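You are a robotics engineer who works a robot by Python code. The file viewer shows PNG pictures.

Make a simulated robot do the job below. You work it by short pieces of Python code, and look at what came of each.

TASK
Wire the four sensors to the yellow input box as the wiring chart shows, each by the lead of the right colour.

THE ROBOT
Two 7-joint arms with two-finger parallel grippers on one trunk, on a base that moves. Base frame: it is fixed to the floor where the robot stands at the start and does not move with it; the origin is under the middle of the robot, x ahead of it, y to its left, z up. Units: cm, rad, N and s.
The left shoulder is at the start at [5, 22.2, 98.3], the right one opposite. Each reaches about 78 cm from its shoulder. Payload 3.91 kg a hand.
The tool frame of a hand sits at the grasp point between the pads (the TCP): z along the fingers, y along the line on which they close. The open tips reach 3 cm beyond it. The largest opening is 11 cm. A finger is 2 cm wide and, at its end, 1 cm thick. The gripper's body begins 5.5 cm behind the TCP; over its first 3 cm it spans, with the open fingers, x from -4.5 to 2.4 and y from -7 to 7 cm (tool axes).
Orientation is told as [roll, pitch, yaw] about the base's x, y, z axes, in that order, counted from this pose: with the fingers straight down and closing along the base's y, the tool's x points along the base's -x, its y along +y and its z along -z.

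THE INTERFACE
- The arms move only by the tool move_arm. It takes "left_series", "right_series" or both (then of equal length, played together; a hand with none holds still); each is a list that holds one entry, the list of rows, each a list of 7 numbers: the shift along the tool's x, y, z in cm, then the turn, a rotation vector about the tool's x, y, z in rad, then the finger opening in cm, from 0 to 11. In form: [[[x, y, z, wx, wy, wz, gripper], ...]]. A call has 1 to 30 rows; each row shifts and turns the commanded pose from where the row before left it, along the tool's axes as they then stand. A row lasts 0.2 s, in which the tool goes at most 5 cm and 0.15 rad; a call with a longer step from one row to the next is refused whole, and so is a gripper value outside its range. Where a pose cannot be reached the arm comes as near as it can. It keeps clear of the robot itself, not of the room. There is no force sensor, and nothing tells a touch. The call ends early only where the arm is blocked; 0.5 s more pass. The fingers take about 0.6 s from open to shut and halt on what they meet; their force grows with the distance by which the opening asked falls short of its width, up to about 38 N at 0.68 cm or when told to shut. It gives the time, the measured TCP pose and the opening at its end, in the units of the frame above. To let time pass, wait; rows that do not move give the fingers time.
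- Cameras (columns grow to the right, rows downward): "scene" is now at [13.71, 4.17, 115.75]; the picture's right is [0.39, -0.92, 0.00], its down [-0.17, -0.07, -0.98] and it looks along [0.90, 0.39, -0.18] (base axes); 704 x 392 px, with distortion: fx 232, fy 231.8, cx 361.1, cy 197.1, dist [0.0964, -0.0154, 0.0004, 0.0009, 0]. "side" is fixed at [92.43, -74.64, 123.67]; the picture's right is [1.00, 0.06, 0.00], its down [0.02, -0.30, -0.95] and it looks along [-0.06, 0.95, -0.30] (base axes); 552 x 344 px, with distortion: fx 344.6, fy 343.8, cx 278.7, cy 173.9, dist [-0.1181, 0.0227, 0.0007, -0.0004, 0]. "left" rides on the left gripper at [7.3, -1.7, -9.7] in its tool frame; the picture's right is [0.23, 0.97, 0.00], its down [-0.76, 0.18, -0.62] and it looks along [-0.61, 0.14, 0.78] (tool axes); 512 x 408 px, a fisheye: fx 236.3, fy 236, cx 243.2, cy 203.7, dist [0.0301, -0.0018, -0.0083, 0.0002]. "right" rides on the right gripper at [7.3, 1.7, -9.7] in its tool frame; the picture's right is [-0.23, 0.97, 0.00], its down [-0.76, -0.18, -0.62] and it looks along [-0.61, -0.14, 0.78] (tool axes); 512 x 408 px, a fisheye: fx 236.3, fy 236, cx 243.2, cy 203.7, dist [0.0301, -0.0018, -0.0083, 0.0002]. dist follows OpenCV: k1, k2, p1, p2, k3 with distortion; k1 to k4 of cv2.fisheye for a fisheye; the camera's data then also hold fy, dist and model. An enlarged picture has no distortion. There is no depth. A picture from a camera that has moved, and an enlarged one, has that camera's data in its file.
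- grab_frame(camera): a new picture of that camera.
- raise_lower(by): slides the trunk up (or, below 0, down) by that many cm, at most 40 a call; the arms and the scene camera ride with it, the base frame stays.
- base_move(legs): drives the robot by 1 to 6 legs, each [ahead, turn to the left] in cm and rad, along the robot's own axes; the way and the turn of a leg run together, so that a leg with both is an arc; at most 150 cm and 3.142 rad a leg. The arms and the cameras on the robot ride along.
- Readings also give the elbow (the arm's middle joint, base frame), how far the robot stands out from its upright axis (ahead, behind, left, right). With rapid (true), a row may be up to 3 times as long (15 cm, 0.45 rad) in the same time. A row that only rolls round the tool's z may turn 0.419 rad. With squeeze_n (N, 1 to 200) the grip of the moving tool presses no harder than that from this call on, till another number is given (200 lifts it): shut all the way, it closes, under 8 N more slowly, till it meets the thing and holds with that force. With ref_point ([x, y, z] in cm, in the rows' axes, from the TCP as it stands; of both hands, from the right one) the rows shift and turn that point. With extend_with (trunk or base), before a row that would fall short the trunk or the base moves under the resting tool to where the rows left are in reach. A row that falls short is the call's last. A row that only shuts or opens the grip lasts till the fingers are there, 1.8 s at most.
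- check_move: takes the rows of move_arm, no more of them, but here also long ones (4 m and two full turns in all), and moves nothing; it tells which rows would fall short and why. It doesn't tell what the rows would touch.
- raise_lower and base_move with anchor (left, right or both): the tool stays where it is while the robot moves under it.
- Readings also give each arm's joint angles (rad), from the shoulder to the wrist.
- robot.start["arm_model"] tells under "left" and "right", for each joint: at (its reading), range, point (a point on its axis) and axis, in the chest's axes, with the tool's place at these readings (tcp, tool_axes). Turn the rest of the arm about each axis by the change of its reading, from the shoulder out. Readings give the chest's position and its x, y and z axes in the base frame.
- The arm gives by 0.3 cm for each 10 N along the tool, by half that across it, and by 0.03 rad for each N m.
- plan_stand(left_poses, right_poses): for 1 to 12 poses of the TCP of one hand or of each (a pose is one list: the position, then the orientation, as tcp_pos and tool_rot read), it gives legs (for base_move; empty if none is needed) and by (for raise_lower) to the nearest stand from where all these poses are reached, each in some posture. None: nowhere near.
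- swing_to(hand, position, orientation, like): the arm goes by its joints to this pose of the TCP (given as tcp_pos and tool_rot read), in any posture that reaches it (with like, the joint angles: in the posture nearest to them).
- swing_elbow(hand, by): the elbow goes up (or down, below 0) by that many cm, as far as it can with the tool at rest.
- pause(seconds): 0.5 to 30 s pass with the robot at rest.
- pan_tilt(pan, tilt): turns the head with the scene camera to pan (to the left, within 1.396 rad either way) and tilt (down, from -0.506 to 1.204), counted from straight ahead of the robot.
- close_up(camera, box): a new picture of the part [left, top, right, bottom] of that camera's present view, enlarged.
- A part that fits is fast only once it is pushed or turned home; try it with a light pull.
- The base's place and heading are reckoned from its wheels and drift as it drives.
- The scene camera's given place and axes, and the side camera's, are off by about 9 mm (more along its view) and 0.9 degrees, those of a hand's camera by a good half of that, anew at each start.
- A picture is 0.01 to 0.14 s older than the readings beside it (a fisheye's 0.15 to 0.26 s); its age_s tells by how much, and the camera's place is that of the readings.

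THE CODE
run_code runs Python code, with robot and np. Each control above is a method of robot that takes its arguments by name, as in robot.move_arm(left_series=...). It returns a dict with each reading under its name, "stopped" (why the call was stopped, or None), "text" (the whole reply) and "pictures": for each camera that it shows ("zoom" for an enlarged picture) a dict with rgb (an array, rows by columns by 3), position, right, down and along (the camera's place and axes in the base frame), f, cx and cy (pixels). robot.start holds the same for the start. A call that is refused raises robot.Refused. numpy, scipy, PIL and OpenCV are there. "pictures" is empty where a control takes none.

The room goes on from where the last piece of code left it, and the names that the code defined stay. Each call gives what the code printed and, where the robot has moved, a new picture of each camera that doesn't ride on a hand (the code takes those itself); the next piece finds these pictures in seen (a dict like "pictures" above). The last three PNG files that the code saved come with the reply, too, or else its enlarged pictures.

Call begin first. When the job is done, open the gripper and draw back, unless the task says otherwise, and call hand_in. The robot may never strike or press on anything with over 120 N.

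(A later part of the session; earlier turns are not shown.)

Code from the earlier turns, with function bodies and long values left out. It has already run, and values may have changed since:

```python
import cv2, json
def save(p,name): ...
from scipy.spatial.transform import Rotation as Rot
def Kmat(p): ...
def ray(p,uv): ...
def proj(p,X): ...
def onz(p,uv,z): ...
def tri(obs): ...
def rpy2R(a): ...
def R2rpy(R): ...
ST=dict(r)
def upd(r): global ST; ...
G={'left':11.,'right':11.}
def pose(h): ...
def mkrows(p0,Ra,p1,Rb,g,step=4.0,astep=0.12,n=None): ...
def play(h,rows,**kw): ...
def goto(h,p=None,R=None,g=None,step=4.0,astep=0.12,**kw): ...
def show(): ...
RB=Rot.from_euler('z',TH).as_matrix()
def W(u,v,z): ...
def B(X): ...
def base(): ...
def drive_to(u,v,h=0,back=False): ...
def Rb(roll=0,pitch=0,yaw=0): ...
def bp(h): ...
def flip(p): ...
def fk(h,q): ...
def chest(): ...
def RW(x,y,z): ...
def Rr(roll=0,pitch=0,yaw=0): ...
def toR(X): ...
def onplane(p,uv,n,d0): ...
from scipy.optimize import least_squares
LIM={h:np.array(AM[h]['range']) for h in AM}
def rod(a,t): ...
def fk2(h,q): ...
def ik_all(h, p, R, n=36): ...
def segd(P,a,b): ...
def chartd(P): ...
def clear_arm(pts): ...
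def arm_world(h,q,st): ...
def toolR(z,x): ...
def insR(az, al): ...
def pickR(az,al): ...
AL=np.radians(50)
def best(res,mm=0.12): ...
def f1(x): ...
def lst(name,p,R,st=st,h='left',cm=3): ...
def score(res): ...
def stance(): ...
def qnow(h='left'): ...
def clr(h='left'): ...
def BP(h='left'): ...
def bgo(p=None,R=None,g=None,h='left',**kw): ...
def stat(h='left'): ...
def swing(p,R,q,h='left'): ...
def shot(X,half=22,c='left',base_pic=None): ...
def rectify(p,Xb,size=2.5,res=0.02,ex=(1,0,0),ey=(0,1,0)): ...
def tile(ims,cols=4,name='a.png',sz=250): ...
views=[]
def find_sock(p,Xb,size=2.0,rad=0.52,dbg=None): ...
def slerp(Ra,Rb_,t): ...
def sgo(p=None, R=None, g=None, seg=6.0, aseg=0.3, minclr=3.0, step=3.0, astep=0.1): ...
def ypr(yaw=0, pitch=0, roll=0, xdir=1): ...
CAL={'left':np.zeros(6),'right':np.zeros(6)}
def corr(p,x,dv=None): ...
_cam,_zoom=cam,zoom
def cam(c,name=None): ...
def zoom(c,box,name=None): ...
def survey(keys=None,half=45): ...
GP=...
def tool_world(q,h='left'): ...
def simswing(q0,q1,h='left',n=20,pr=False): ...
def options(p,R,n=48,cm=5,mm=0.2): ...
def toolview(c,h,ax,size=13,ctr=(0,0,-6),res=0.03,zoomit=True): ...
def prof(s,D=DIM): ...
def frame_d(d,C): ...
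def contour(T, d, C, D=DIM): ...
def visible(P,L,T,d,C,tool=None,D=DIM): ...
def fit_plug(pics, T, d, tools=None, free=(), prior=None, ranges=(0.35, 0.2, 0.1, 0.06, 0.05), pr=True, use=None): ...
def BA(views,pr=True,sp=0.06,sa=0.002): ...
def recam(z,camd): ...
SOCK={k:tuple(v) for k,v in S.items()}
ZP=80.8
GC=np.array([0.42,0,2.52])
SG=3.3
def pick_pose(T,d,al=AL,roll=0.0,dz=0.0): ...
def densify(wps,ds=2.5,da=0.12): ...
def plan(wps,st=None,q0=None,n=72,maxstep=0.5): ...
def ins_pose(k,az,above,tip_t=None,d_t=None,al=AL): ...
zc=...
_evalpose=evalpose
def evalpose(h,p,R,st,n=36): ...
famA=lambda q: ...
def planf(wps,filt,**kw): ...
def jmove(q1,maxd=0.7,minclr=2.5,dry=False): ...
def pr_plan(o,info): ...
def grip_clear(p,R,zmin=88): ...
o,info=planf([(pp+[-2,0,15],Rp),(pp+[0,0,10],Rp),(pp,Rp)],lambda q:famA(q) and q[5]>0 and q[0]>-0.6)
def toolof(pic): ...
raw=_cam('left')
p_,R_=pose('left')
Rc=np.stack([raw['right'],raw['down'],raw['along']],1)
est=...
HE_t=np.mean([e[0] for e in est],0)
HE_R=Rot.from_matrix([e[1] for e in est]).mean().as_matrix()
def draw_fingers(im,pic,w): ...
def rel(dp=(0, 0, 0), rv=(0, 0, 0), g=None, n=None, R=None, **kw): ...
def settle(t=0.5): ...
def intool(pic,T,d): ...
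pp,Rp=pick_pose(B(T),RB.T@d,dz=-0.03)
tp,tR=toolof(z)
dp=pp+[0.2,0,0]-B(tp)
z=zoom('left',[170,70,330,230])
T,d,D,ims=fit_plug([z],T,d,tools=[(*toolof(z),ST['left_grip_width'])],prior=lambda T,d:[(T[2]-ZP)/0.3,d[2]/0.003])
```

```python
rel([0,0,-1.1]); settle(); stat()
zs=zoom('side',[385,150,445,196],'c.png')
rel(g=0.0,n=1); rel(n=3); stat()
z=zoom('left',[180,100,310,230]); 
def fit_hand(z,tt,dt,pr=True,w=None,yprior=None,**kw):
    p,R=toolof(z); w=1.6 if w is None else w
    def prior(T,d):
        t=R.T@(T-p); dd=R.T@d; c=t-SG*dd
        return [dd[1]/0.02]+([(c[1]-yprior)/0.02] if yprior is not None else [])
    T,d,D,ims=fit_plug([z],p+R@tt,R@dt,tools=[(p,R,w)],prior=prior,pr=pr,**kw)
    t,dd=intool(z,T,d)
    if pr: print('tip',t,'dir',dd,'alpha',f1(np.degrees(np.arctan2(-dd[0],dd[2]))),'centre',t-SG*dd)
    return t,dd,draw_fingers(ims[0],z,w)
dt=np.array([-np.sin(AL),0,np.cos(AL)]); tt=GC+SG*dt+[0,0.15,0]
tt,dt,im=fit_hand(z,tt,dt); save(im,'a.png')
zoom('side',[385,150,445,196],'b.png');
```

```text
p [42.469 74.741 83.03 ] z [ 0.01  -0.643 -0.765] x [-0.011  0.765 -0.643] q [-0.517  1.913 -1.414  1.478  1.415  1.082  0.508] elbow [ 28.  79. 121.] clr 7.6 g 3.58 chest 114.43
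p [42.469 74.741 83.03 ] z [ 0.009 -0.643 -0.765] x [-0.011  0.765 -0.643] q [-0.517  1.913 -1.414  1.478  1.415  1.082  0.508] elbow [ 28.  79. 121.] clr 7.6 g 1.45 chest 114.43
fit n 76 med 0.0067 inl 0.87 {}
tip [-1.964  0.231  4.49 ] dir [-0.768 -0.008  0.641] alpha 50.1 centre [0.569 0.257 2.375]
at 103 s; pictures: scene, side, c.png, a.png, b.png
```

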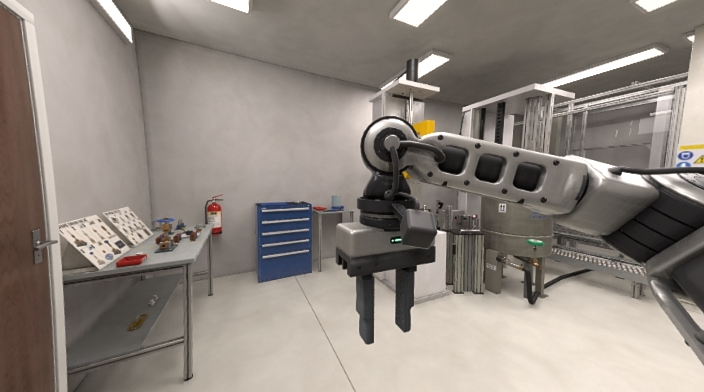

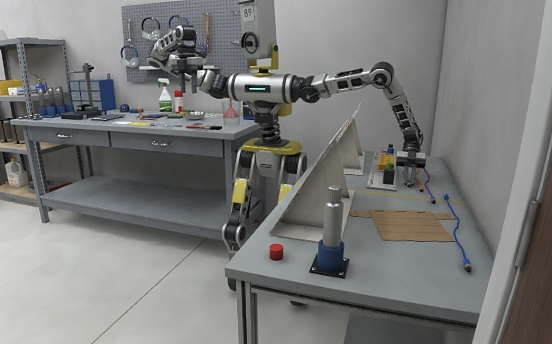

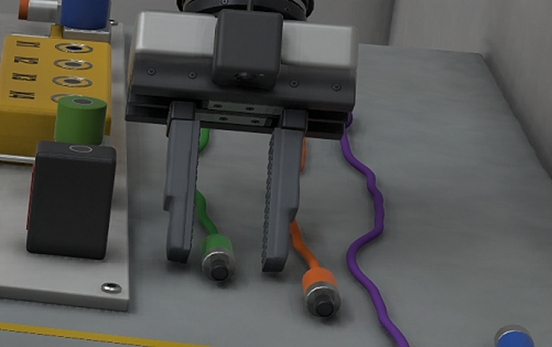

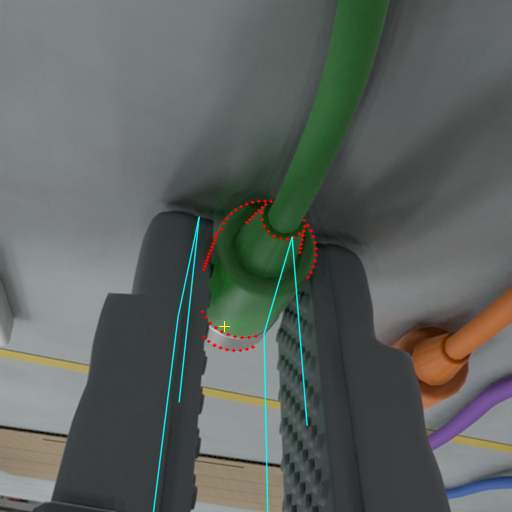

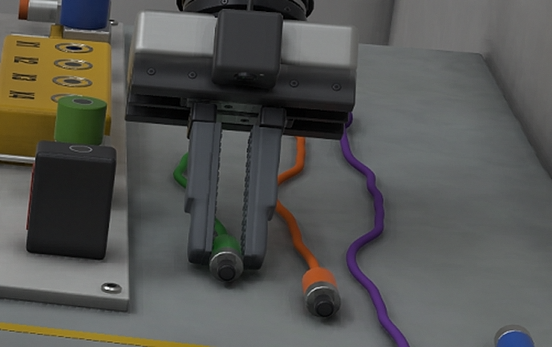

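```python
HE_t[1]-=0.26; tt=tt-[0,0.26,0]
rel([0.5,0,2.0]); sgo(BP()[0]+[0,0,13]); settle(); stat()
z=zoom('left',[180,100,310,230]); tt,dt,im=fit_hand(z,tt,dt,w=1.5); save(im,'a.png')
pi_,Ri=ins_pose('cage',np.pi/2,-1.1,tt)
o2,info=planf([(pi_+[0,0,12],Ri),(pi_,Ri)],lambda q:famA(q) and q[5]<0); pr_plan(o2,info)
jmove(o2[0][2],dry=True)
zoom('side',[340,90,480,210],'b.png');
```

```text
p [42.91  74.642 97.88 ] z [ 0.009 -0.647 -0.762] x [-0.014  0.762 -0.647] q [-0.513  2.276 -1.655  1.621  1.37   1.36   0.695] elbow [ 23.  75. 130.] clr 12.6 g 1.45 chest 114.3
fit n 61 med 0.0064 inl 0.89 {}
tip [-2.23  -0.093  4.727] dir [-0.794 -0.034  0.607] alpha 52.6 centre [0.391 0.02  2.725]
(0.09, 'clr', 9.1, 'margin', 0.31)
   [ 34.9  78.6 102.1] [ 0.12  2.25 -0.91  1.76  1.97 -1.69 -0.33] 12.0 0.31
   [34.9 78.6 94.9] [-0.07  2.12 -0.88  1.73  1.96 -1.52 -0.26] 10.9 0.44
   [34.9 78.6 90.1] [-0.02  1.95 -0.89  1.67  1.84 -1.54 -0.18] 9.1 0.46
0.0 tcp [43. 75. 98.] elb [ 23.  75. 130.] wr [ 43.  87. 112.] 6.9
0.08 tcp [45. 74. 96.] elb [ 23.  76. 130.] wr [ 43.  86. 111.] 4.6
0.15 tcp [48. 74. 94.] elb [ 24.  76. 130.] wr [ 42.  84. 110.] 2.9
0.23 tcp [49. 74. 93.] elb [ 24.  77. 131.] wr [ 42.  82. 109.] 1.7
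0.31 tcp [50. 74. 93.] elb [ 24.  78. 131.] wr [ 42.  80. 108.] 0.8
0.38 tcp [51. 75. 92.] elb [ 24.  78. 131.] wr [ 41.  78. 108.] 0.3
0.46 tcp [51. 75. 92.] elb [ 24.  79. 131.] wr [ 40.  76. 108.] 0.2
0.54 tcp [50. 76. 92.] elb [ 24.  80. 131.] wr [ 40.  74. 108.] 0.3
0.62 tcp [48. 77. 92.] elb [ 24.  81. 132.] wr [ 39.  72. 109.] 0.7
0.69 tcp [46. 77. 93.] elb [ 24.  81. 132.] wr [ 38.  70. 109.] 1.5
0.77 tcp [43. 78. 95.] elb [ 24.  82. 132.] wr [ 38.  69. 110.] 3.0
0.85 tcp [41. 78. 96.] elb [ 24.  83. 132.] wr [ 37.  67. 111.] 5.1
0.92 tcp [38. 78. 99.] elb [ 24.  84. 132.] wr [ 36.  65. 113.] 7.9
1.0 tcp [ 35.  79. 102.] elb [ 24.  84. 132.] wr [ 35.  64. 114.] 8.9
at 107 s; pictures: scene, side, a.png, b.png
```

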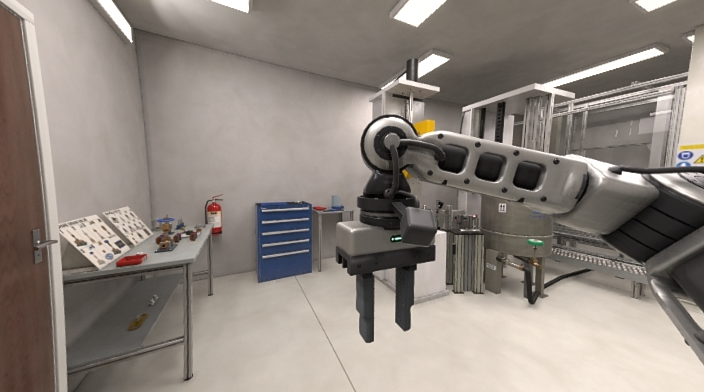

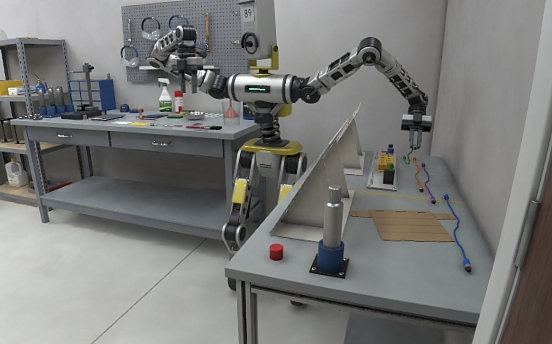

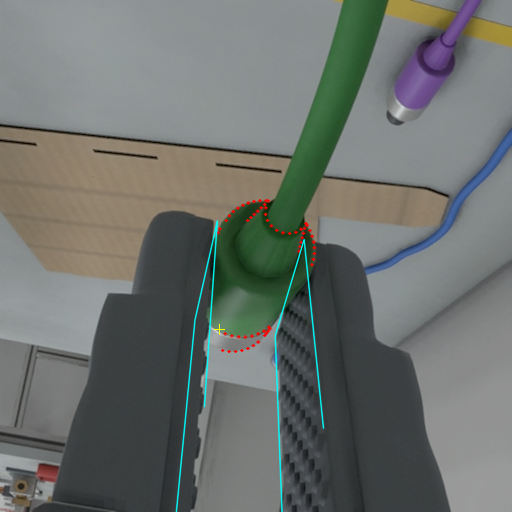

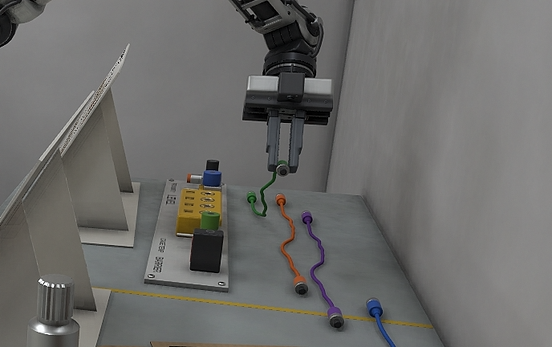

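```python
def fit_hand(z,tt,dt,pr=True,w=1.6,sd=0.02,sy=0.006,sa=0.03,**kw):
    p,R=toolof(z); c0=tt-SG*dt; rr=c0-HE_t; rr/=np.linalg.norm(rr)
    def prior(T,d):
        t=R.T@(T-p); dd=R.T@d; c=t-SG*dd
        return [dd[1]/sy,((c-c0)@rr)/sd,(dd[0]*dt[2]-dd[2]*dt[0])/sa]
    T,d,D,ims=fit_plug([z],p+R@tt,R@dt,tools=[(p,R,w)],prior=prior,pr=pr,**{'ranges':(0.2,0.1,0.06,0.05),**kw})
    t,dd=intool(z,T,d)
    if pr: print('tip',t,'dir',dd,'alpha',f1(np.degrees(np.arctan2(-dd[0],dd[2]))),'centre',t-SG*dd)
    return t,dd,draw_fingers(ims[0],z,w)
tt0=np.array([-2.08,0,4.62]); dt0=np.array([-0.767,0,0.642])
tt,dt,im=fit_hand(z,tt0,dt0); save(im,'a.png')
sgo(BP()[0]+[-1.5,0,3]); jmove(o2[0][2],minclr=1.0)
sgo(pi_+[0,0,5],Ri); settle(); stat()
z=zoom('left',[170,80,330,240]); tt,dt,im=fit_hand(z,tt0,dt0); save(im,'b.png')
zoom('side',[340,90,480,210],'c.png');
```

```text
fit n 71 med 0.0069 inl 0.93 {}
tip [-2.056 -0.052  4.603] dir [-0.772 -0.015  0.635] alpha 50.6 centre [ 0.493 -0.002  2.507]
p [ 34.883  78.57  102.13 ] z [-0.001  0.769 -0.639] x [0.001 0.639 0.769] q [ 0.127  2.243 -0.908  1.756  1.962 -1.702 -0.332] elbow [ 24.  84. 132.] clr 12.1 g 1.45 chest 114.38
p [34.879 78.663 95.17 ] z [-0.003  0.764 -0.645] x [0.004 0.645 0.764] q [ 0.075  2.082 -0.934  1.735  1.89  -1.599 -0.236] elbow [ 26.  83. 128.] clr 10.8 g 1.45 chest 114.38
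fit n 65 med 0.0104 inl 0.95 {}
tip [-2.074 -0.028  4.576] dir [-0.776 -0.005  0.63 ] alpha 50.9 centre [ 0.488 -0.01   2.495]
at 118 s; pictures: scene, side, a.png, b.png, c.png
```

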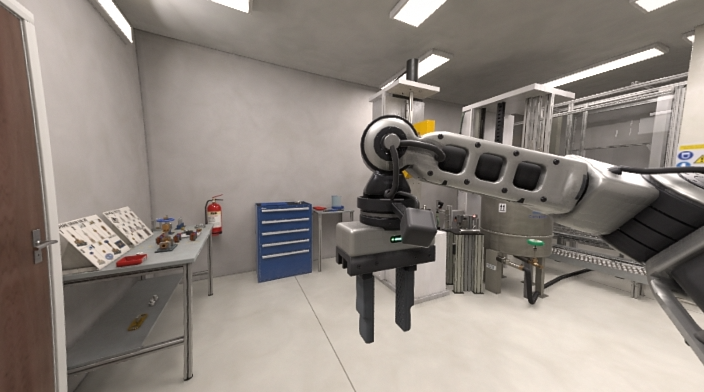

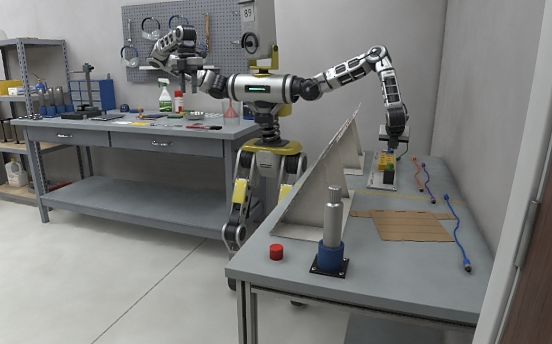

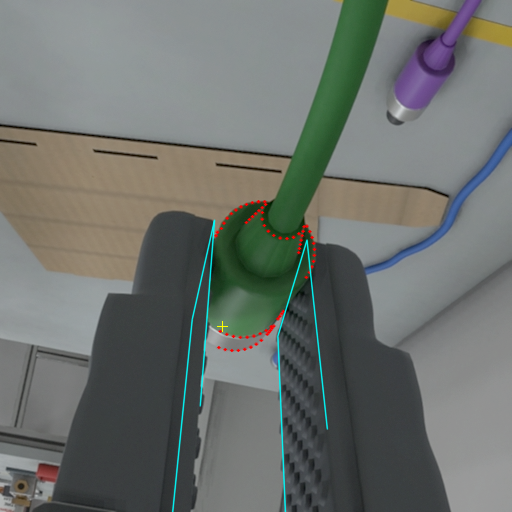

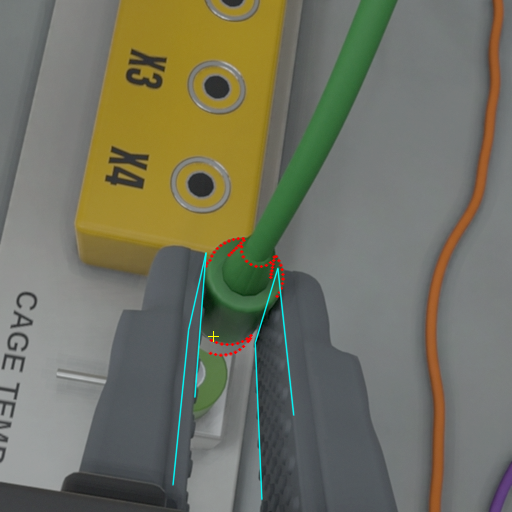

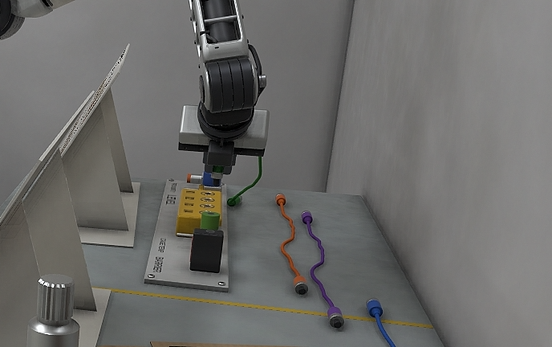

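```python
def good(d): return {k:v for k,v in d['det'].items() if v[1]>0.3 and v[3]<0.008 and 0.46<v[2]<0.54}
def register(d,sp=0.1,sa=0.003,pr=True):
    gd=good(d); obs=[]
    for k,v in gd.items():
        z=d['z'][k]; n=np.array([(v[0][0]-z['cx'])/z['f'],(v[0][1]-z['cy'])/z['f'],1]); obs.append((k,n/np.linalg.norm(n)))
    def f(x):
        q=corr(d['full'],CAL['left'],x); out=[]
        for k,n in obs:
            e=W(*SOCK[k])-q['position']; e=np.array([e@q['right'],e@q['down'],e@q['along']]); out+=list((e/np.linalg.norm(e)-n)/0.0005)
        return np.concatenate([out,x[:3]/sp,x[3:]/sa])
    s=least_squares(f,np.zeros(6),x_scale=[1,1,1,.03,.03,.03]); d['cam']=corr(d['full'],CAL['left'],s.x)
    if pr: print('reg',list(gd),s.x[:3].round(2),(s.x[3:]*1000).round(1),'rms',round(float(np.sqrt(np.mean(s.fun[:-6]**2))),2) if obs else None)
    return d['cam']
def tipnow(k,tt,dt,pr=True):
    settle(); d=survey(); cm=register(d,pr=pr); p,R=toolof(cm); T=B(p+R@tt); dd=RB.T@R@dt
    e=T-np.array(SOCK[k])
    if pr: print('tip-socket',e,'dir',dd)
    return e,dd,d
e,dd,d=tipnow('cage',tt,dt)
rel(np.array([0,-2.5,1.5])-e); e,dd,d=tipnow('cage',tt,dt); zoom('left',[170,60,330,220],'a.png')
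rel(np.array([2.5,-1.0,1.0])-e); e,dd,d=tipnow('cage',tt,dt); zoom('left',[170,60,330,220],'b.png')
c,S=BA(views)
```

```text
reg ['X4', 'X3', 'X2', 'X1'] [-0.07  0.01 -0.06] [-1.2  1.1  0.8] rms 0.23
tip-socket [0.21  0.047 4.197] dir [-0.01 -0.02 -1.  ]
reg ['X4', 'X3', 'X2'] [-0.01  0.   -0.04] [-1.3  0.4  2.5] rms 0.23
tip-socket [ 0.066 -2.542  1.642] dir [-0.007 -0.018 -1.   ]
reg ['cage', 'X4', 'X3', 'X2'] [-0.04 -0.03 -0.03] [-0.6  0.5  2.5] rms 0.12
tip-socket [ 2.494 -0.988  0.824] dir [-0.008 -0.016 -1.   ]
cal [ 0.29   0.209 -0.309] [-3.166 -3.952 -1.918] sd [0.098 0.084 0.057] [2.395 1.819 1.786] rms 0.2643417991067317
bar [34.897 71.326 86.535] [0.1   0.075 0.09 ]
cage [34.799 80.786 86.495] [0.095 0.07  0.062]
X4 [34.221 88.498 84.419] [0.095 0.077 0.05 ]
X3 [34.179 92.714 84.406] [0.096 0.079 0.05 ]
X2 [34.139 96.925 84.38 ] [0.097 0.079 0.055]
X1 [ 34.106 101.133  84.366] [0.099 0.079 0.064]
lev [ 34.54  108.866  86.326] [0.102 0.074 0.086]
prox [ 34.462 118.438  86.27 ] [0.109 0.074 0.143]
[[-0.05 -0.07  0.04 -1.34  1.29  0.73]
 [-0.01 -0.06 -0.01 -0.89  0.49  1.7 ]
 [ 0.05 -0.04  0.06 -1.66 -0.49  0.82]
 [-0.08  0.11 -0.05  2.68  1.22 -2.14]
 [-0.04 -0.06 -0.02 -0.65  0.59  0.23]
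 [ 0.06 -0.02 -0.01 -0.26 -1.11  0.67]
 [ 0.08 -0.06 -0.01 -0.88 -1.09  0.74]
 [-0.    0.06  0.12  2.65 -0.76 -8.69]
 [ 0.11  0.03 -0.04  0.98 -1.4   2.7 ]
 [-0.04  0.09 -0.01  1.07  0.44 -1.94]
 [ 0.    0.05 -0.02  0.78 -0.14  1.15]
 [ 0.   -0.    0.    0.    0.   -0.  ]
 [ 0.02 -0.04  0.01 -0.19  0.05  0.43]
 [-0.06  0.02 -0.04 -0.82  1.01  0.01]
 [-0.    0.   -0.01 -0.64  0.19  1.81]
 [-0.03 -0.02 -0.    0.01  0.28  1.52]]
at 121 s; pictures: scene, side, a.png, b.png
```

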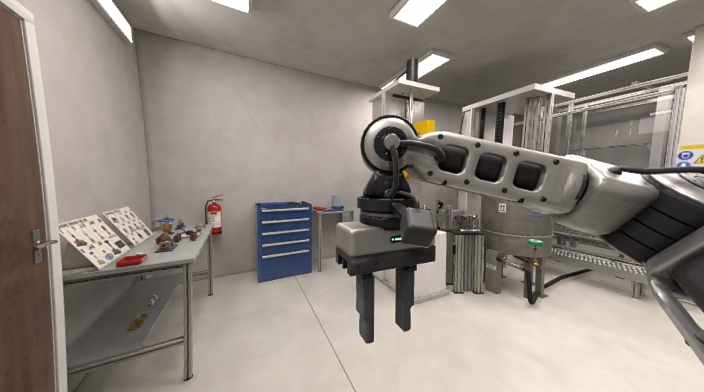

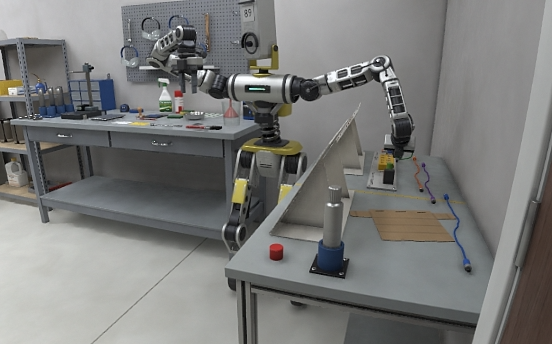

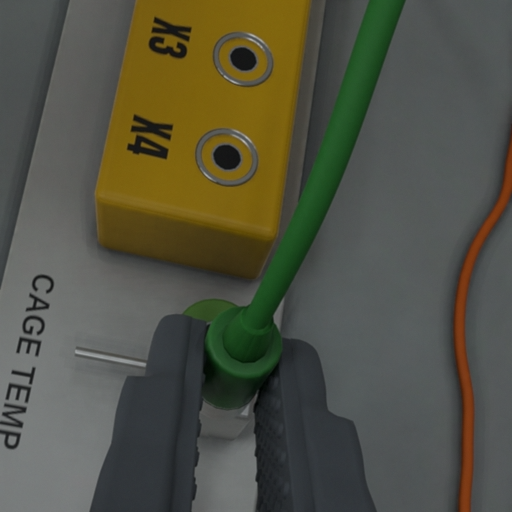

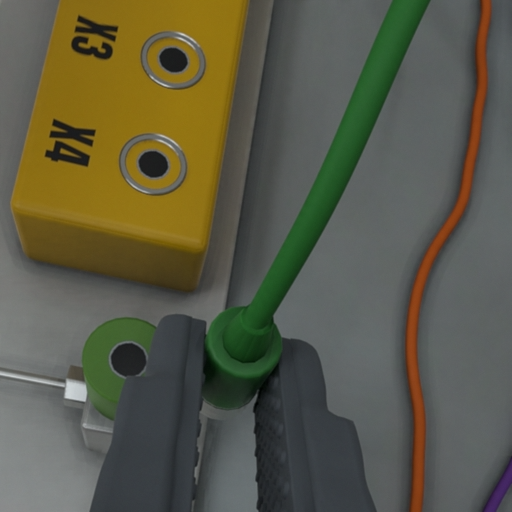

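```python
def servo(k,h,tol=0.04,it=5):
    for i in range(it):
        e,dd,d=tipnow(k,tt,dt,pr=False); er=e-[0,0,h]; print('  servo',e,list(good(d)))
        if np.abs(er[:2]).max()<tol and abs(er[2])<0.15: return e
        rel(-er)
    return e
def handcheck(name=None):
    z=zoom('left',[170,80,330,240]); t,d_,im=fit_hand(z,tt,dt)
    if name: save(im,name)
    return t,d_
rel([-2.5,1.0,0.2],rv=[0.008,-0.004,0])
servo('cage',0.4); handcheck('a.png'); stat()
rel([0,0,-0.9],n=4); e,dd,d=tipnow('cage',tt,dt); handcheck('b.png'); stat()
zoom('side',[365,140,425,190],'c.png');
```

```text
servo [-0.058  0.08   1.026] ['X4', 'X3', 'X2']
  servo [-0.077  0.021  0.401] ['X4', 'X3', 'X2']
  servo [-0.003 -0.012  0.379] ['X4', 'X3', 'X2']
fit n 66 med 0.0087 inl 0.86 {}
tip [-2.061 -0.012  4.56 ] dir [-0.775 -0.003  0.631] alpha 50.8 centre [ 0.498 -0.003  2.477]
p [34.586 78.594 91.39 ] z [ 0.002  0.771 -0.636] x [-0.002  0.636  0.771] q [ 0.023  1.976 -0.913  1.696  1.84  -1.574 -0.175] elbow [ 28.  82. 125.] clr 9.5 g 1.45 chest 114.38
reg ['X4', 'X3', 'X2'] [-0.12 -0.03 -0.04] [-0.3  0.7  2.1] rms 0.19
tip-socket [ 0.014  0.033 -0.425] dir [-0.003 -0.008 -1.   ]
fit n 68 med 0.0102 inl 0.94 {}
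tip [-2.041 -0.013  4.574] dir [-0.771 -0.002  0.637] alpha 50.5 centre [ 0.504 -0.006  2.473]
p [34.614 78.529 90.51 ] z [-0.003  0.772 -0.636] x [-0.004  0.636  0.772] q [ 0.014  1.951 -0.909  1.684  1.826 -1.571 -0.168] elbow [ 28.  82. 124.] clr 9.1 g 1.45 chest 114.38
at 126 s; pictures: scene, side, a.png, b.png, c.png
```

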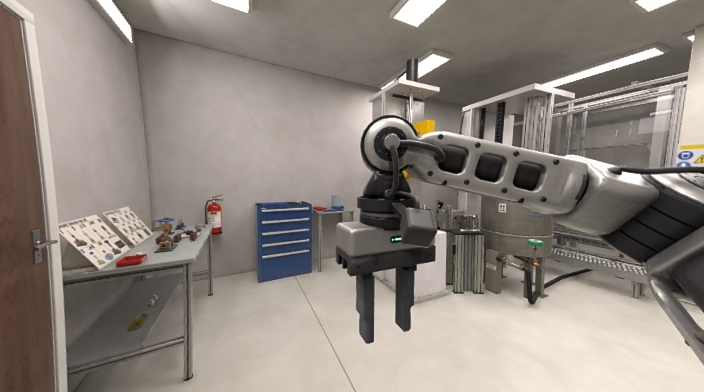

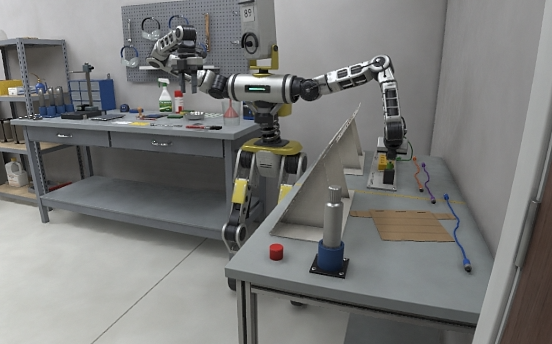

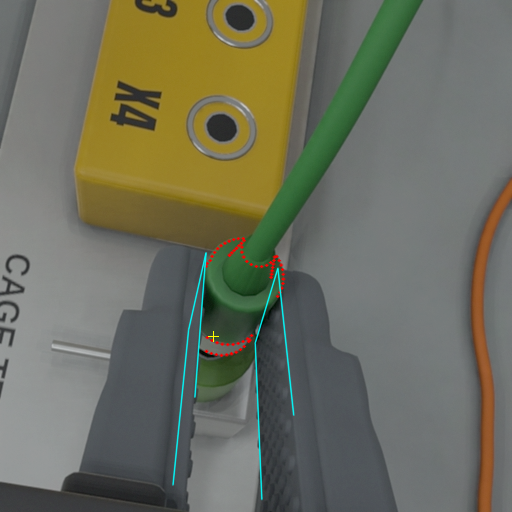

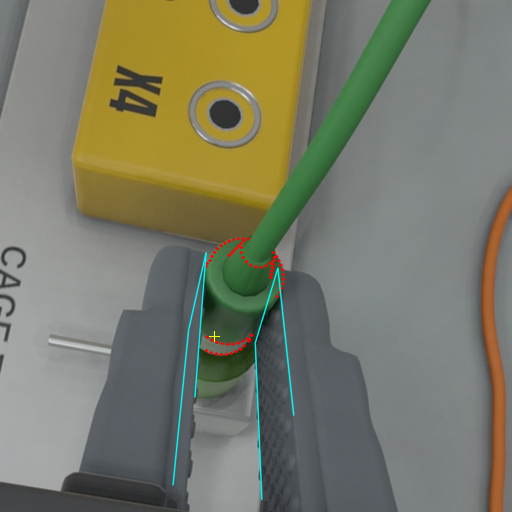

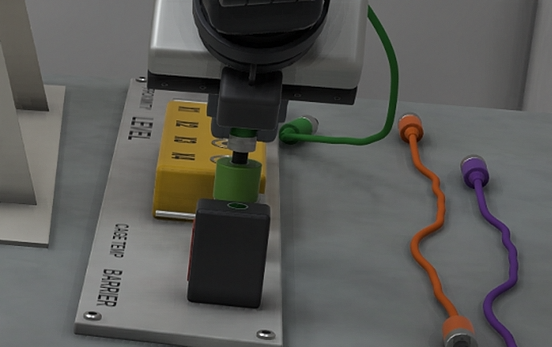

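```python
def sidecrop(X,half=14):
    uv=proj(SIDE,W(*X))+SOFF; z=_zoom('side',[uv[0]-46,uv[1]-29,uv[0]+46,uv[1]+29]); im=z['rgb']; h,w=im.shape[:2]; s=int(half*6)
    return im[max(0,h//2-s):h//2+s,w//2-s:w//2+s]
SIDE=seen['side']; SOFF=np.zeros(2); print(proj(SIDE,W(*SOCK['cage'])))
ims=[sidecrop(SOCK['cage'])]
for dz in(0.5,0.3,0.25):
    rel([0,0,-dz],n=3); e,dd,d=tipnow('cage',tt,dt); handcheck(); print(BP()[0]); ims.append(sidecrop(SOCK['cage']))
tile(ims,4,sz=336)
```

```text
[390.259 162.561]
reg ['X4', 'X3', 'X2'] [-0.1   0.01 -0.03] [-0.6  0.7  2.1] rms 0.09
tip-socket [ 0.035  0.013 -0.694] dir [-0.006 -0.003 -1.   ]
fit n 67 med 0.0097 inl 0.96 {}
tip [-2.031 -0.008  4.586] dir [-0.769 -0.001  0.639] alpha 50.3 centre [ 0.507 -0.005  2.477]
[34.605 78.527 90.44 ]
reg ['X4', 'X3', 'X2'] [-0.03 -0.12 -0.04] [-0.1  0.   1.4] rms 0.2
tip-socket [ 0.019  0.068 -0.885] dir [-0.004  0.002 -1.   ]
fit n 68 med 0.01 inl 0.91 {}
tip [-2.012  0.007  4.607] dir [-0.766  0.002  0.643] alpha 50.0 centre [ 0.514 -0.001  2.484]
[34.668 78.523 90.16 ]
reg ['X4', 'X3', 'X2'] [-0.06  0.02 -0.04] [-1.1  0.6  1.4] rms 0.11
tip-socket [ 0.026  0.025 -0.913] dir [-0.001  0.003 -1.   ]
fit n 68 med 0.0103 inl 0.9 {}
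tip [-2.004  0.012  4.616] dir [-0.764  0.004  0.645] alpha 49.8 centre [ 0.517 -0.     2.487]
[34.491 78.527 90.07 ]
at 130 s; pictures: scene, side, a.png
```

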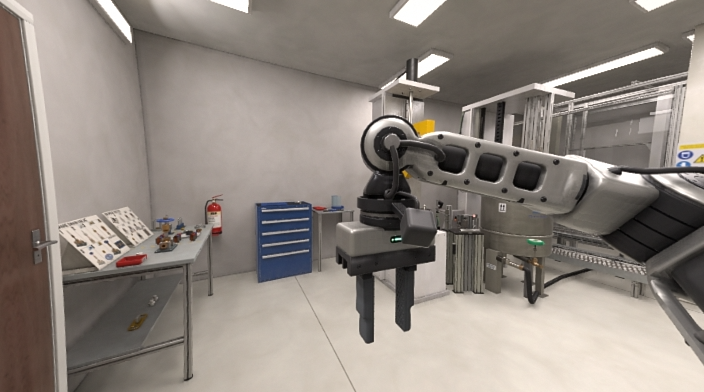

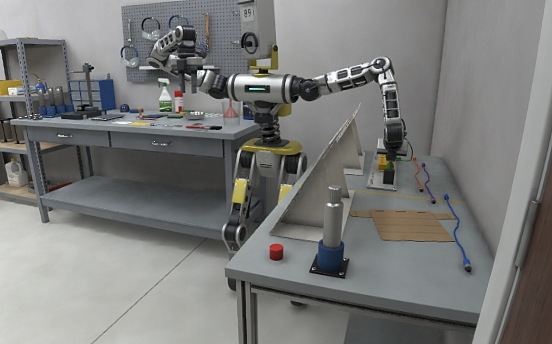

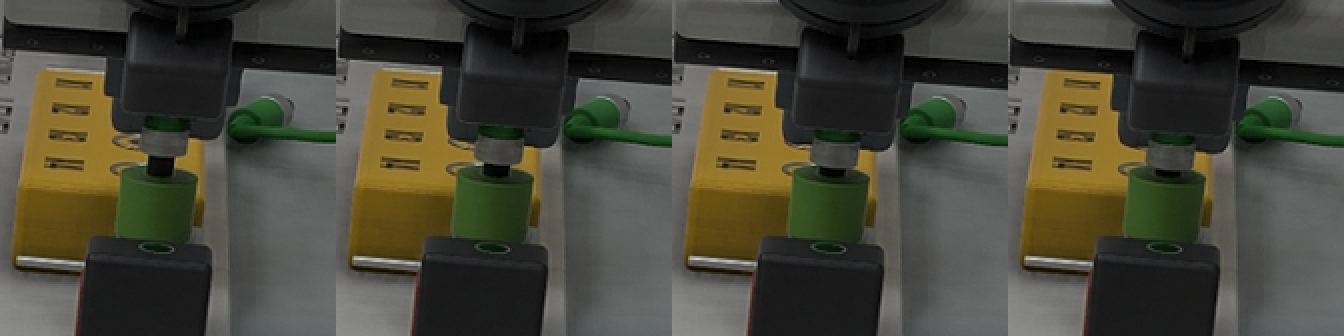

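```python
ims=[]
for dp in([0,0.2,-0.1],[0,0.08,-0.25],[0,0.08,-0.25]):
    rel(dp,n=2); e,dd,d=tipnow('cage',tt,dt); handcheck(); print(BP()[0]); ims.append(sidecrop(SOCK['cage'],8))
    if e[2]<-1.08: break
tile(ims,3,sz=384)
```

```text
reg ['X4', 'X3'] [-0.09  0.03 -0.01] [-0.2  0.5  1.7] rms 0.14
tip-socket [ 0.014  0.03  -1.228] dir [-0.002 -0.008 -1.   ]
fit n 68 med 0.0067 inl 0.93 {}
tip [-1.993  0.014  4.628] dir [-0.762  0.004  0.648] alpha 49.6 centre [0.521 0.001 2.49 ]
[34.657 78.562 89.73 ]
at 131 s; pictures: scene, side, a.png
```

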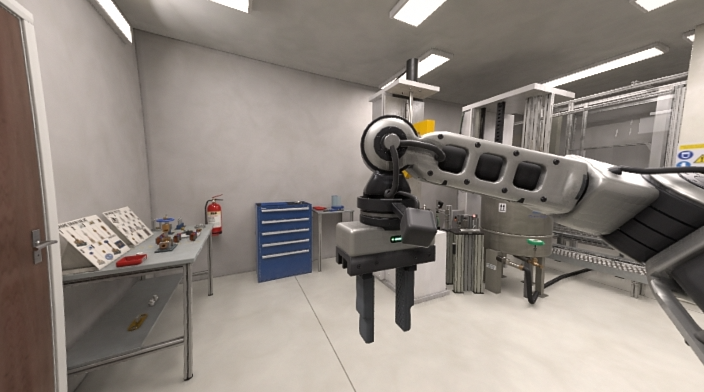

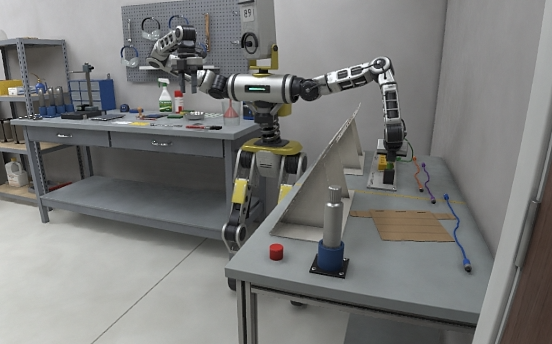

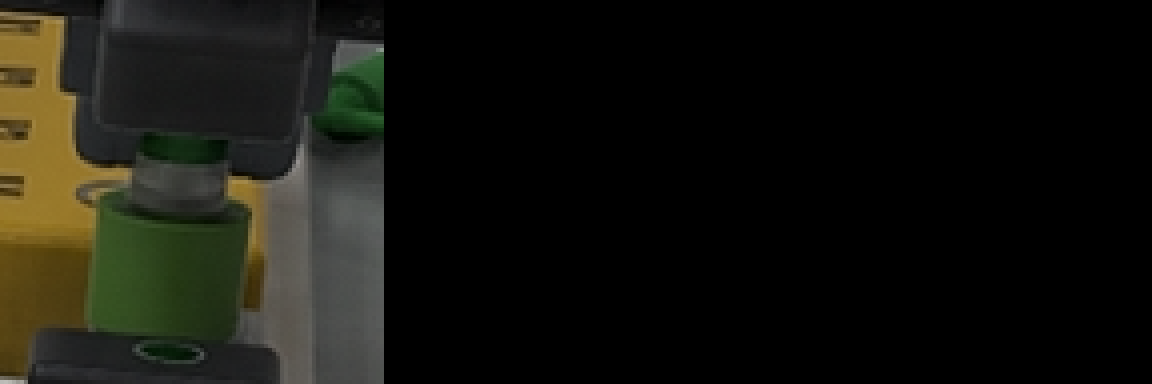

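```python
ims=[]
for dp in([0,0.03,-0.2],[0,-0.2,0.62],[0,-0.04,0.15],[0,0.04,-0.15]):
    rel(dp,n=2); e,dd,d=tipnow('cage',tt,dt); print(BP()[0]); ims.append(sidecrop(SOCK['cage'],8))
handcheck()
tile(ims,4,sz=336)
```

```text
reg ['X4', 'X3'] [ 0.16 -0.06 -0.04] [-1.2 -0.6 -0.1] rms 0.35
tip-socket [-0.002 -0.005 -1.254] dir [-0.002 -0.006 -1.   ]
[34.487 78.733 89.59 ]
reg ['X4', 'X3'] [-0.06 -0.07 -0.06] [-1.   0.5  1.8] rms 0.22
tip-socket [ 0.016  0.033 -1.315] dir [-0.008 -0.012 -1.   ]
[34.511 78.76  89.61 ]
reg ['X4', 'X3'] [-0.    0.02 -0.04] [-1.   0.3  1. ] rms 0.26
tip-socket [ 0.001  0.017 -1.304] dir [-0.009 -0.013 -1.   ]
[34.518 78.773 89.62 ]
reg ['X4', 'X3'] [-0.    0.02 -0.03] [-1.   0.3  1. ] rms 0.26
tip-socket [ 0.001  0.018 -1.304] dir [-0.009 -0.012 -1.   ]
[34.511 78.76  89.62 ]
fit n 68 med 0.0052 inl 0.94 {}
tip [-1.985  0.017  4.638] dir [-0.76   0.005  0.65 ] alpha 49.5 centre [0.523 0.001 2.494]
at 136 s; pictures: scene, side, a.png
```

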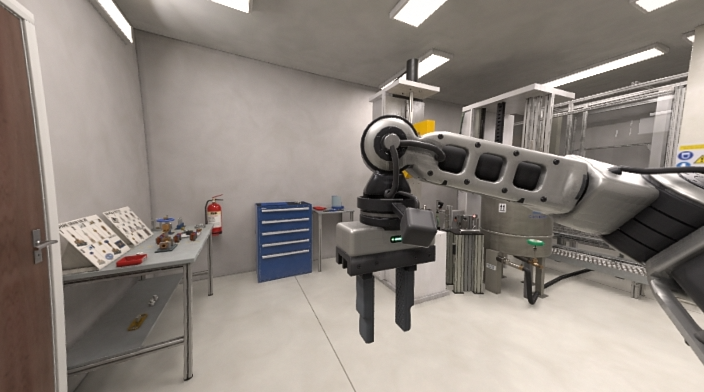

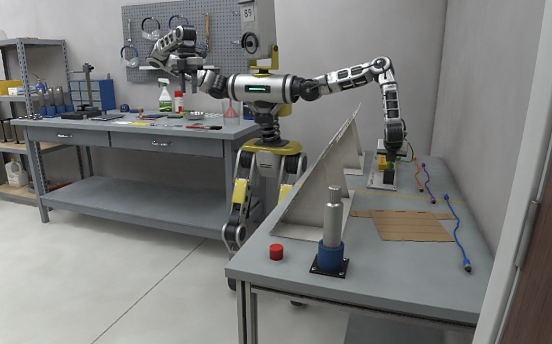

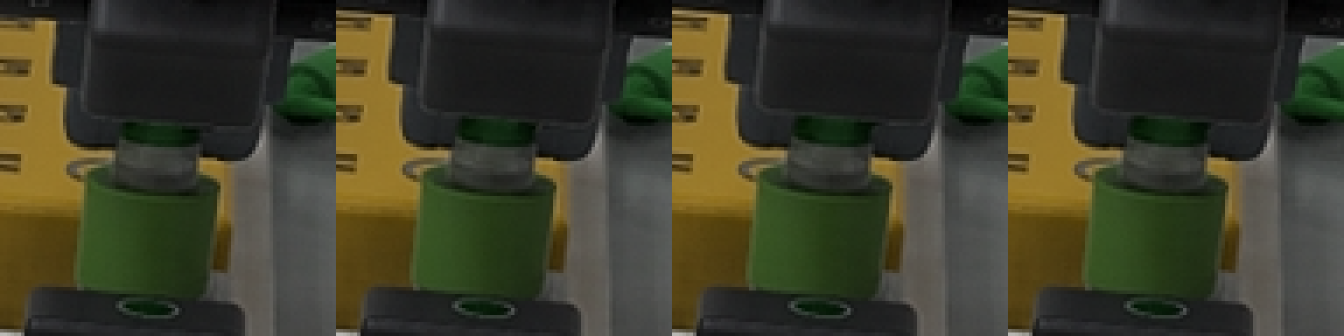

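```python
def release():
    rel(g=3.6,n=1); rel(n=2); p,R=BP(); rel(-4.0*R[:,2]+[0,0,0.5]); 
release(); settle(); stat(); zoom('left',[150,20,350,220],'a.png')
sgo(BP()[0]+[3,-2,10]); settle(); stat(); d=survey(); cam('left','b.png'); zoom('side',[360,130,452,188],'c.png');
```

```text
p [34.658 75.559 92.93 ] z [-0.004  0.773 -0.634] x [-0.004  0.634  0.773] q [ 0.014  1.93  -0.778  1.634  1.826 -1.709 -0.168] elbow [ 28.  82. 124.] clr 8.9 g 3.63 chest 114.43
p [ 37.679  73.607 102.83 ] z [-0.002  0.774 -0.633] x [-0.002  0.633  0.774] q [-0.106  2.169 -0.677  1.504  2.    -1.787 -0.405] elbow [ 25.  80. 130.] clr 12.3 g 3.63 chest 114.32
at 140 s; pictures: scene, side, a.png, b.png, c.png
```

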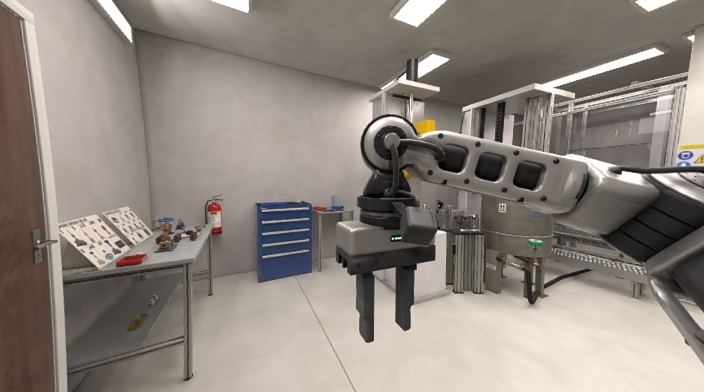

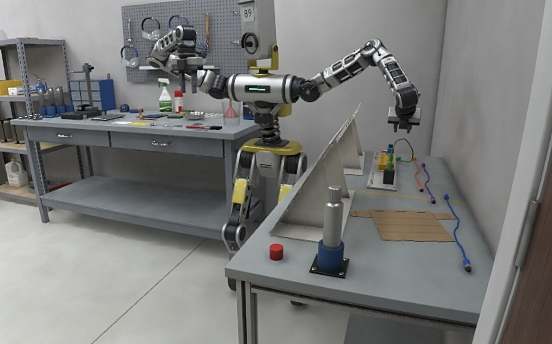

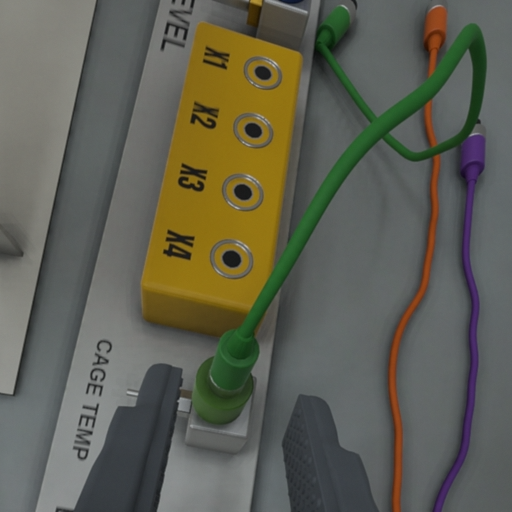

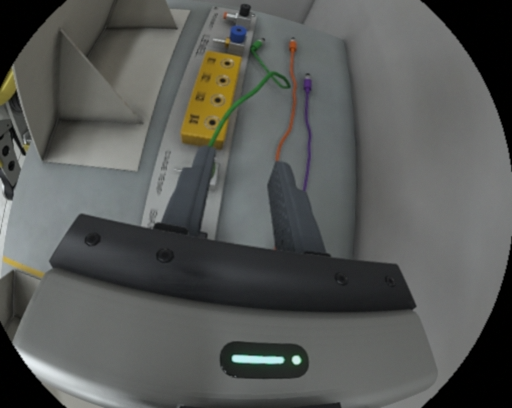

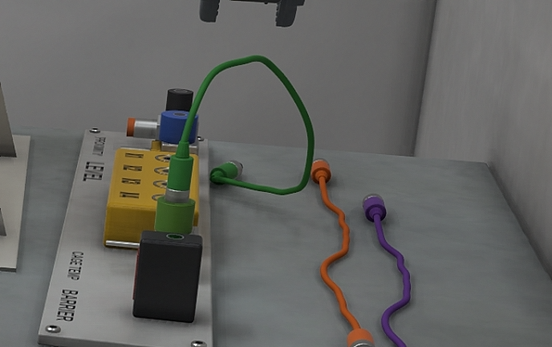

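```python
sgo([40,78,107],ypr(0,0.6)); stat()
sgo([41,92,107],ypr(0,0.5)); settle(); stat(); d=survey(); register(d); va=d['cam']; za=recam(zoom('left',[130,0,370,200]),va); save(za,'a.png')
sgo([41,106,106],ypr(0,0.4)); settle(); stat(); d=survey(); register(d); vb=d['cam']; zb=recam(zoom('left',[130,10,370,250]),vb); save(zb,'b.png')
zc=recam(shot(W(40,110,80.8),35),vb); save(rectify(zc,(40,110,80.8),size=5,res=0.02)[0],'c.png')
```

```text
p [ 40.093  78.182 106.86 ] z [ 0.004  0.557 -0.83 ] x [0.    0.83  0.557] q [ 0.288  2.339 -0.979  1.569  2.039 -1.627 -0.595] elbow [ 22.  88. 133.] clr 13.9 g 3.63 chest 114.31
p [ 41.038  91.827 106.81 ] z [-0.004  0.477 -0.879] x [-0.005  0.879  0.477] q [ 0.6    2.557 -1.4    1.66   1.963 -1.454 -0.862] elbow [ 18.  97. 134.] clr 14.9 g 3.63 chest 114.33
reg ['X3', 'X2', 'X1', 'lev'] [ 0.05  0.   -0.  ] [ 0.1 -1.   0.9] rms 0.23
goto err left [-0.722 -2.651  0.32 ] 0.024
['left hand out of reach, approached as far as the arm can: row 1 (row 1: joint 2, 6 at its end (1 is at the shoulder); short by 0.4 cm and 0.0 rad)']
p [ 41.005  98.528 106.59 ] z [-0.004  0.44  -0.898] x [0.    0.898 0.44 ] q [ 1.398  2.562 -1.307  1.63   1.347 -2.009 -0.984] elbow [ 19. 107. 119.] clr 7.4 g 3.63 chest 114.09
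Traceback (most recent call last):
  File "code46", line 4, in <module>
    sgo([41,106,106],ypr(0,0.4)); settle(); stat(); d=survey(); register(d); vb=d['cam']; zb=recam(zoom('left',[130,10,370,250]),vb); save(zb,'b.png')
    ~~~^^^^^^^^^^^^^^^^^^^^^^^^^
  File "code24", line 33, in sgo
    print([l for l in r['text'].split('\n') if 'reach' in l or 'short' in l]); stat(); raise RuntimeError('short')
                                                                                       ^^^^^^^^^^^^^^^^^^^^^^^^^^^
RuntimeError: short
at 147 s; pictures: scene, side, a.png
```

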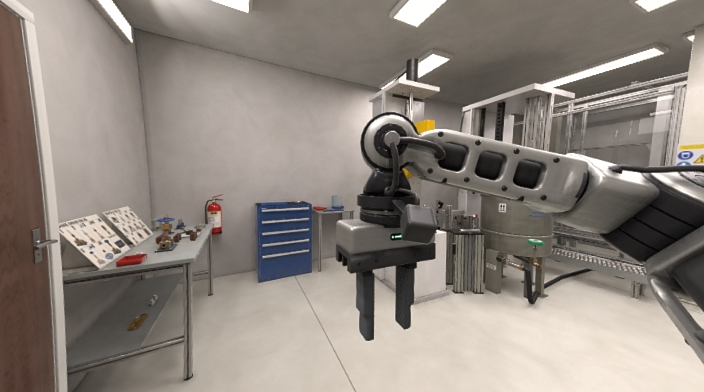

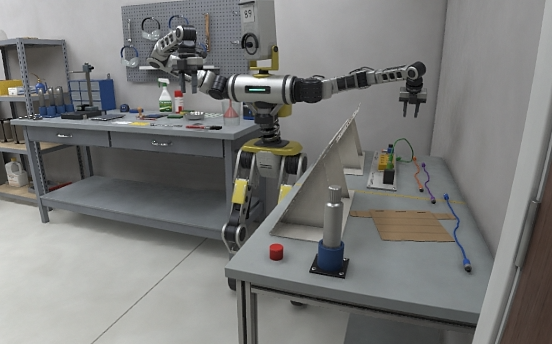

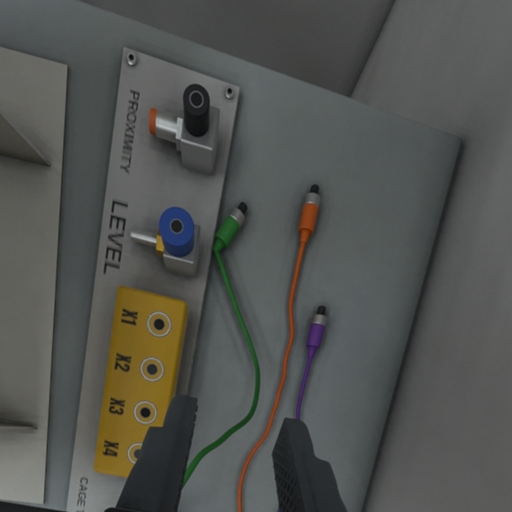

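```python
def nearest_q(p,R,q0,n=72):
    res=_evalpose('left',p,R,stance(),n)
    if not res: return None
    e0=arm_world('left',q0,stance())[3]
    res=[x for x in res if np.abs(x[2]-q0).max()<0.9]
    if not res: return None
    return min(res,key=lambda x:np.linalg.norm((x[2]-q0)*[1,1,1,1,.7,.7,.7]))
_sgo=sgo
def sgo(p=None,R=None,g=None,force=False,**kw):
    p0,Ra=BP(); p=p0 if p is None else np.array(p,float); R=Ra if R is None else R
    q=qnow(); m0=min((q-LIM['left'][:,0]).min(),(LIM['left'][:,1]-q).min())
    for pp_,RR in densify([(p0,Ra),(p,R)],4,0.15)[1:]:
        x=nearest_q(pp_,RR,q,120)
        if (x is None or x[1]<min(0.08,m0-0.01) or x[0]<2.5) and not force: raise RuntimeError('look-ahead fails at %s %s'%(pp_.round(1),x))
        if x is not None: q=x[2]
    return _sgo(p,R,g,**kw)
def bestq(p,R,filt=famA,near=None,wn=0.05):
    res=[x for x in _evalpose('left',p,R,stance(),90) if filt(x[2]) and x[0]>3 and x[1]>0.08]
    if not res: return None
    near=qnow() if near is None else near
    return min(res,key=lambda x:0.02*max(0,8-x[0])**2+3*max(0,0.45-x[1])**2+0.5*max(0,0.35-abs(x[2][5]))**2+wn*((x[2]-near)**2).sum()*0.2)
x=bestq([42,90,105],ypr(0,0.5)); print(x); jmove(x[2])
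T,d,D,ims=fit_plug([za],onz(za,(244,203),80.8),onz(za,(244,203),80.8)-onz(za,(216,251),80.8),prior=lambda T,d:[(T[2]-ZP)/0.05,d[2]/0.02])
print(B(T),RB.T@d)
print('plate edge',B(onz(za,[(239,88),(213,250),(187,380)],81)))
print('orange',B(onz(za,[(315,184),(304,243)],80.8)),'purple',B(onz(za,[(323,306),(311,360)],80.8)))
print('bench corner',B(onz(za,[(461,136),(240,65),(395,400)],80)))
settle(); d_=survey(); register(d_); zc=recam(shot(W(40,110,80.8),35),d_['cam']); save(rectify(zc,(40,110,80.8),size=5,res=0.02)[0],'a.png')
Tg,dg,D,ims=fit_plug([zc],T,d,prior=lambda T,d:[(T[2]-ZP)/0.1,d[2]/0.05]); print(B(Tg),RB.T@dg); save(ims[0],'b.png')
```

```text
(np.float64(10.85950887818128), np.float64(0.16243868084672952), array([ 1.04 ,  2.403, -1.323,  1.63 ,  1.618, -1.805, -0.74 ]))
p [ 41.967  89.954 104.94 ] z [ 0.002  0.479 -0.878] x [0.    0.878 0.479] q [ 1.054  2.403 -1.328  1.632  1.607 -1.806 -0.742] elbow [ 21. 101. 125.] clr 11.0 g 3.63 chest 114.35
fit n 128 med 0.0003 inl 0.99 {}
[ 39.92  115.178  80.8  ] [0.39  0.92  0.027]
plate edge [[ 37.375 124.441  81.   ]
 [ 37.693 110.162  81.   ]
 [ 37.444  96.977  81.   ]]
orange [[ 46.596 118.861  80.8  ]
 [ 46.807 113.314  80.8  ]] purple [[ 50.38  107.872  80.8  ]
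 [ 50.467 102.123  80.8  ]]
bench corner [[ 61.017 127.972  80.   ]
 [ 37.021 127.09   80.   ]
 [ 61.938 100.188  80.   ]]
reg ['X4', 'X3', 'X2', 'X1'] [-0.12 -0.02  0.02] [-0.3  2.4  0.7] rms 0.18
fit n 125 med 0.0044 inl 0.98 {}
[ 39.966 115.276  80.574] [0.387 0.922 0.006]
at 149 s; pictures: scene, side, a.png, b.png
```

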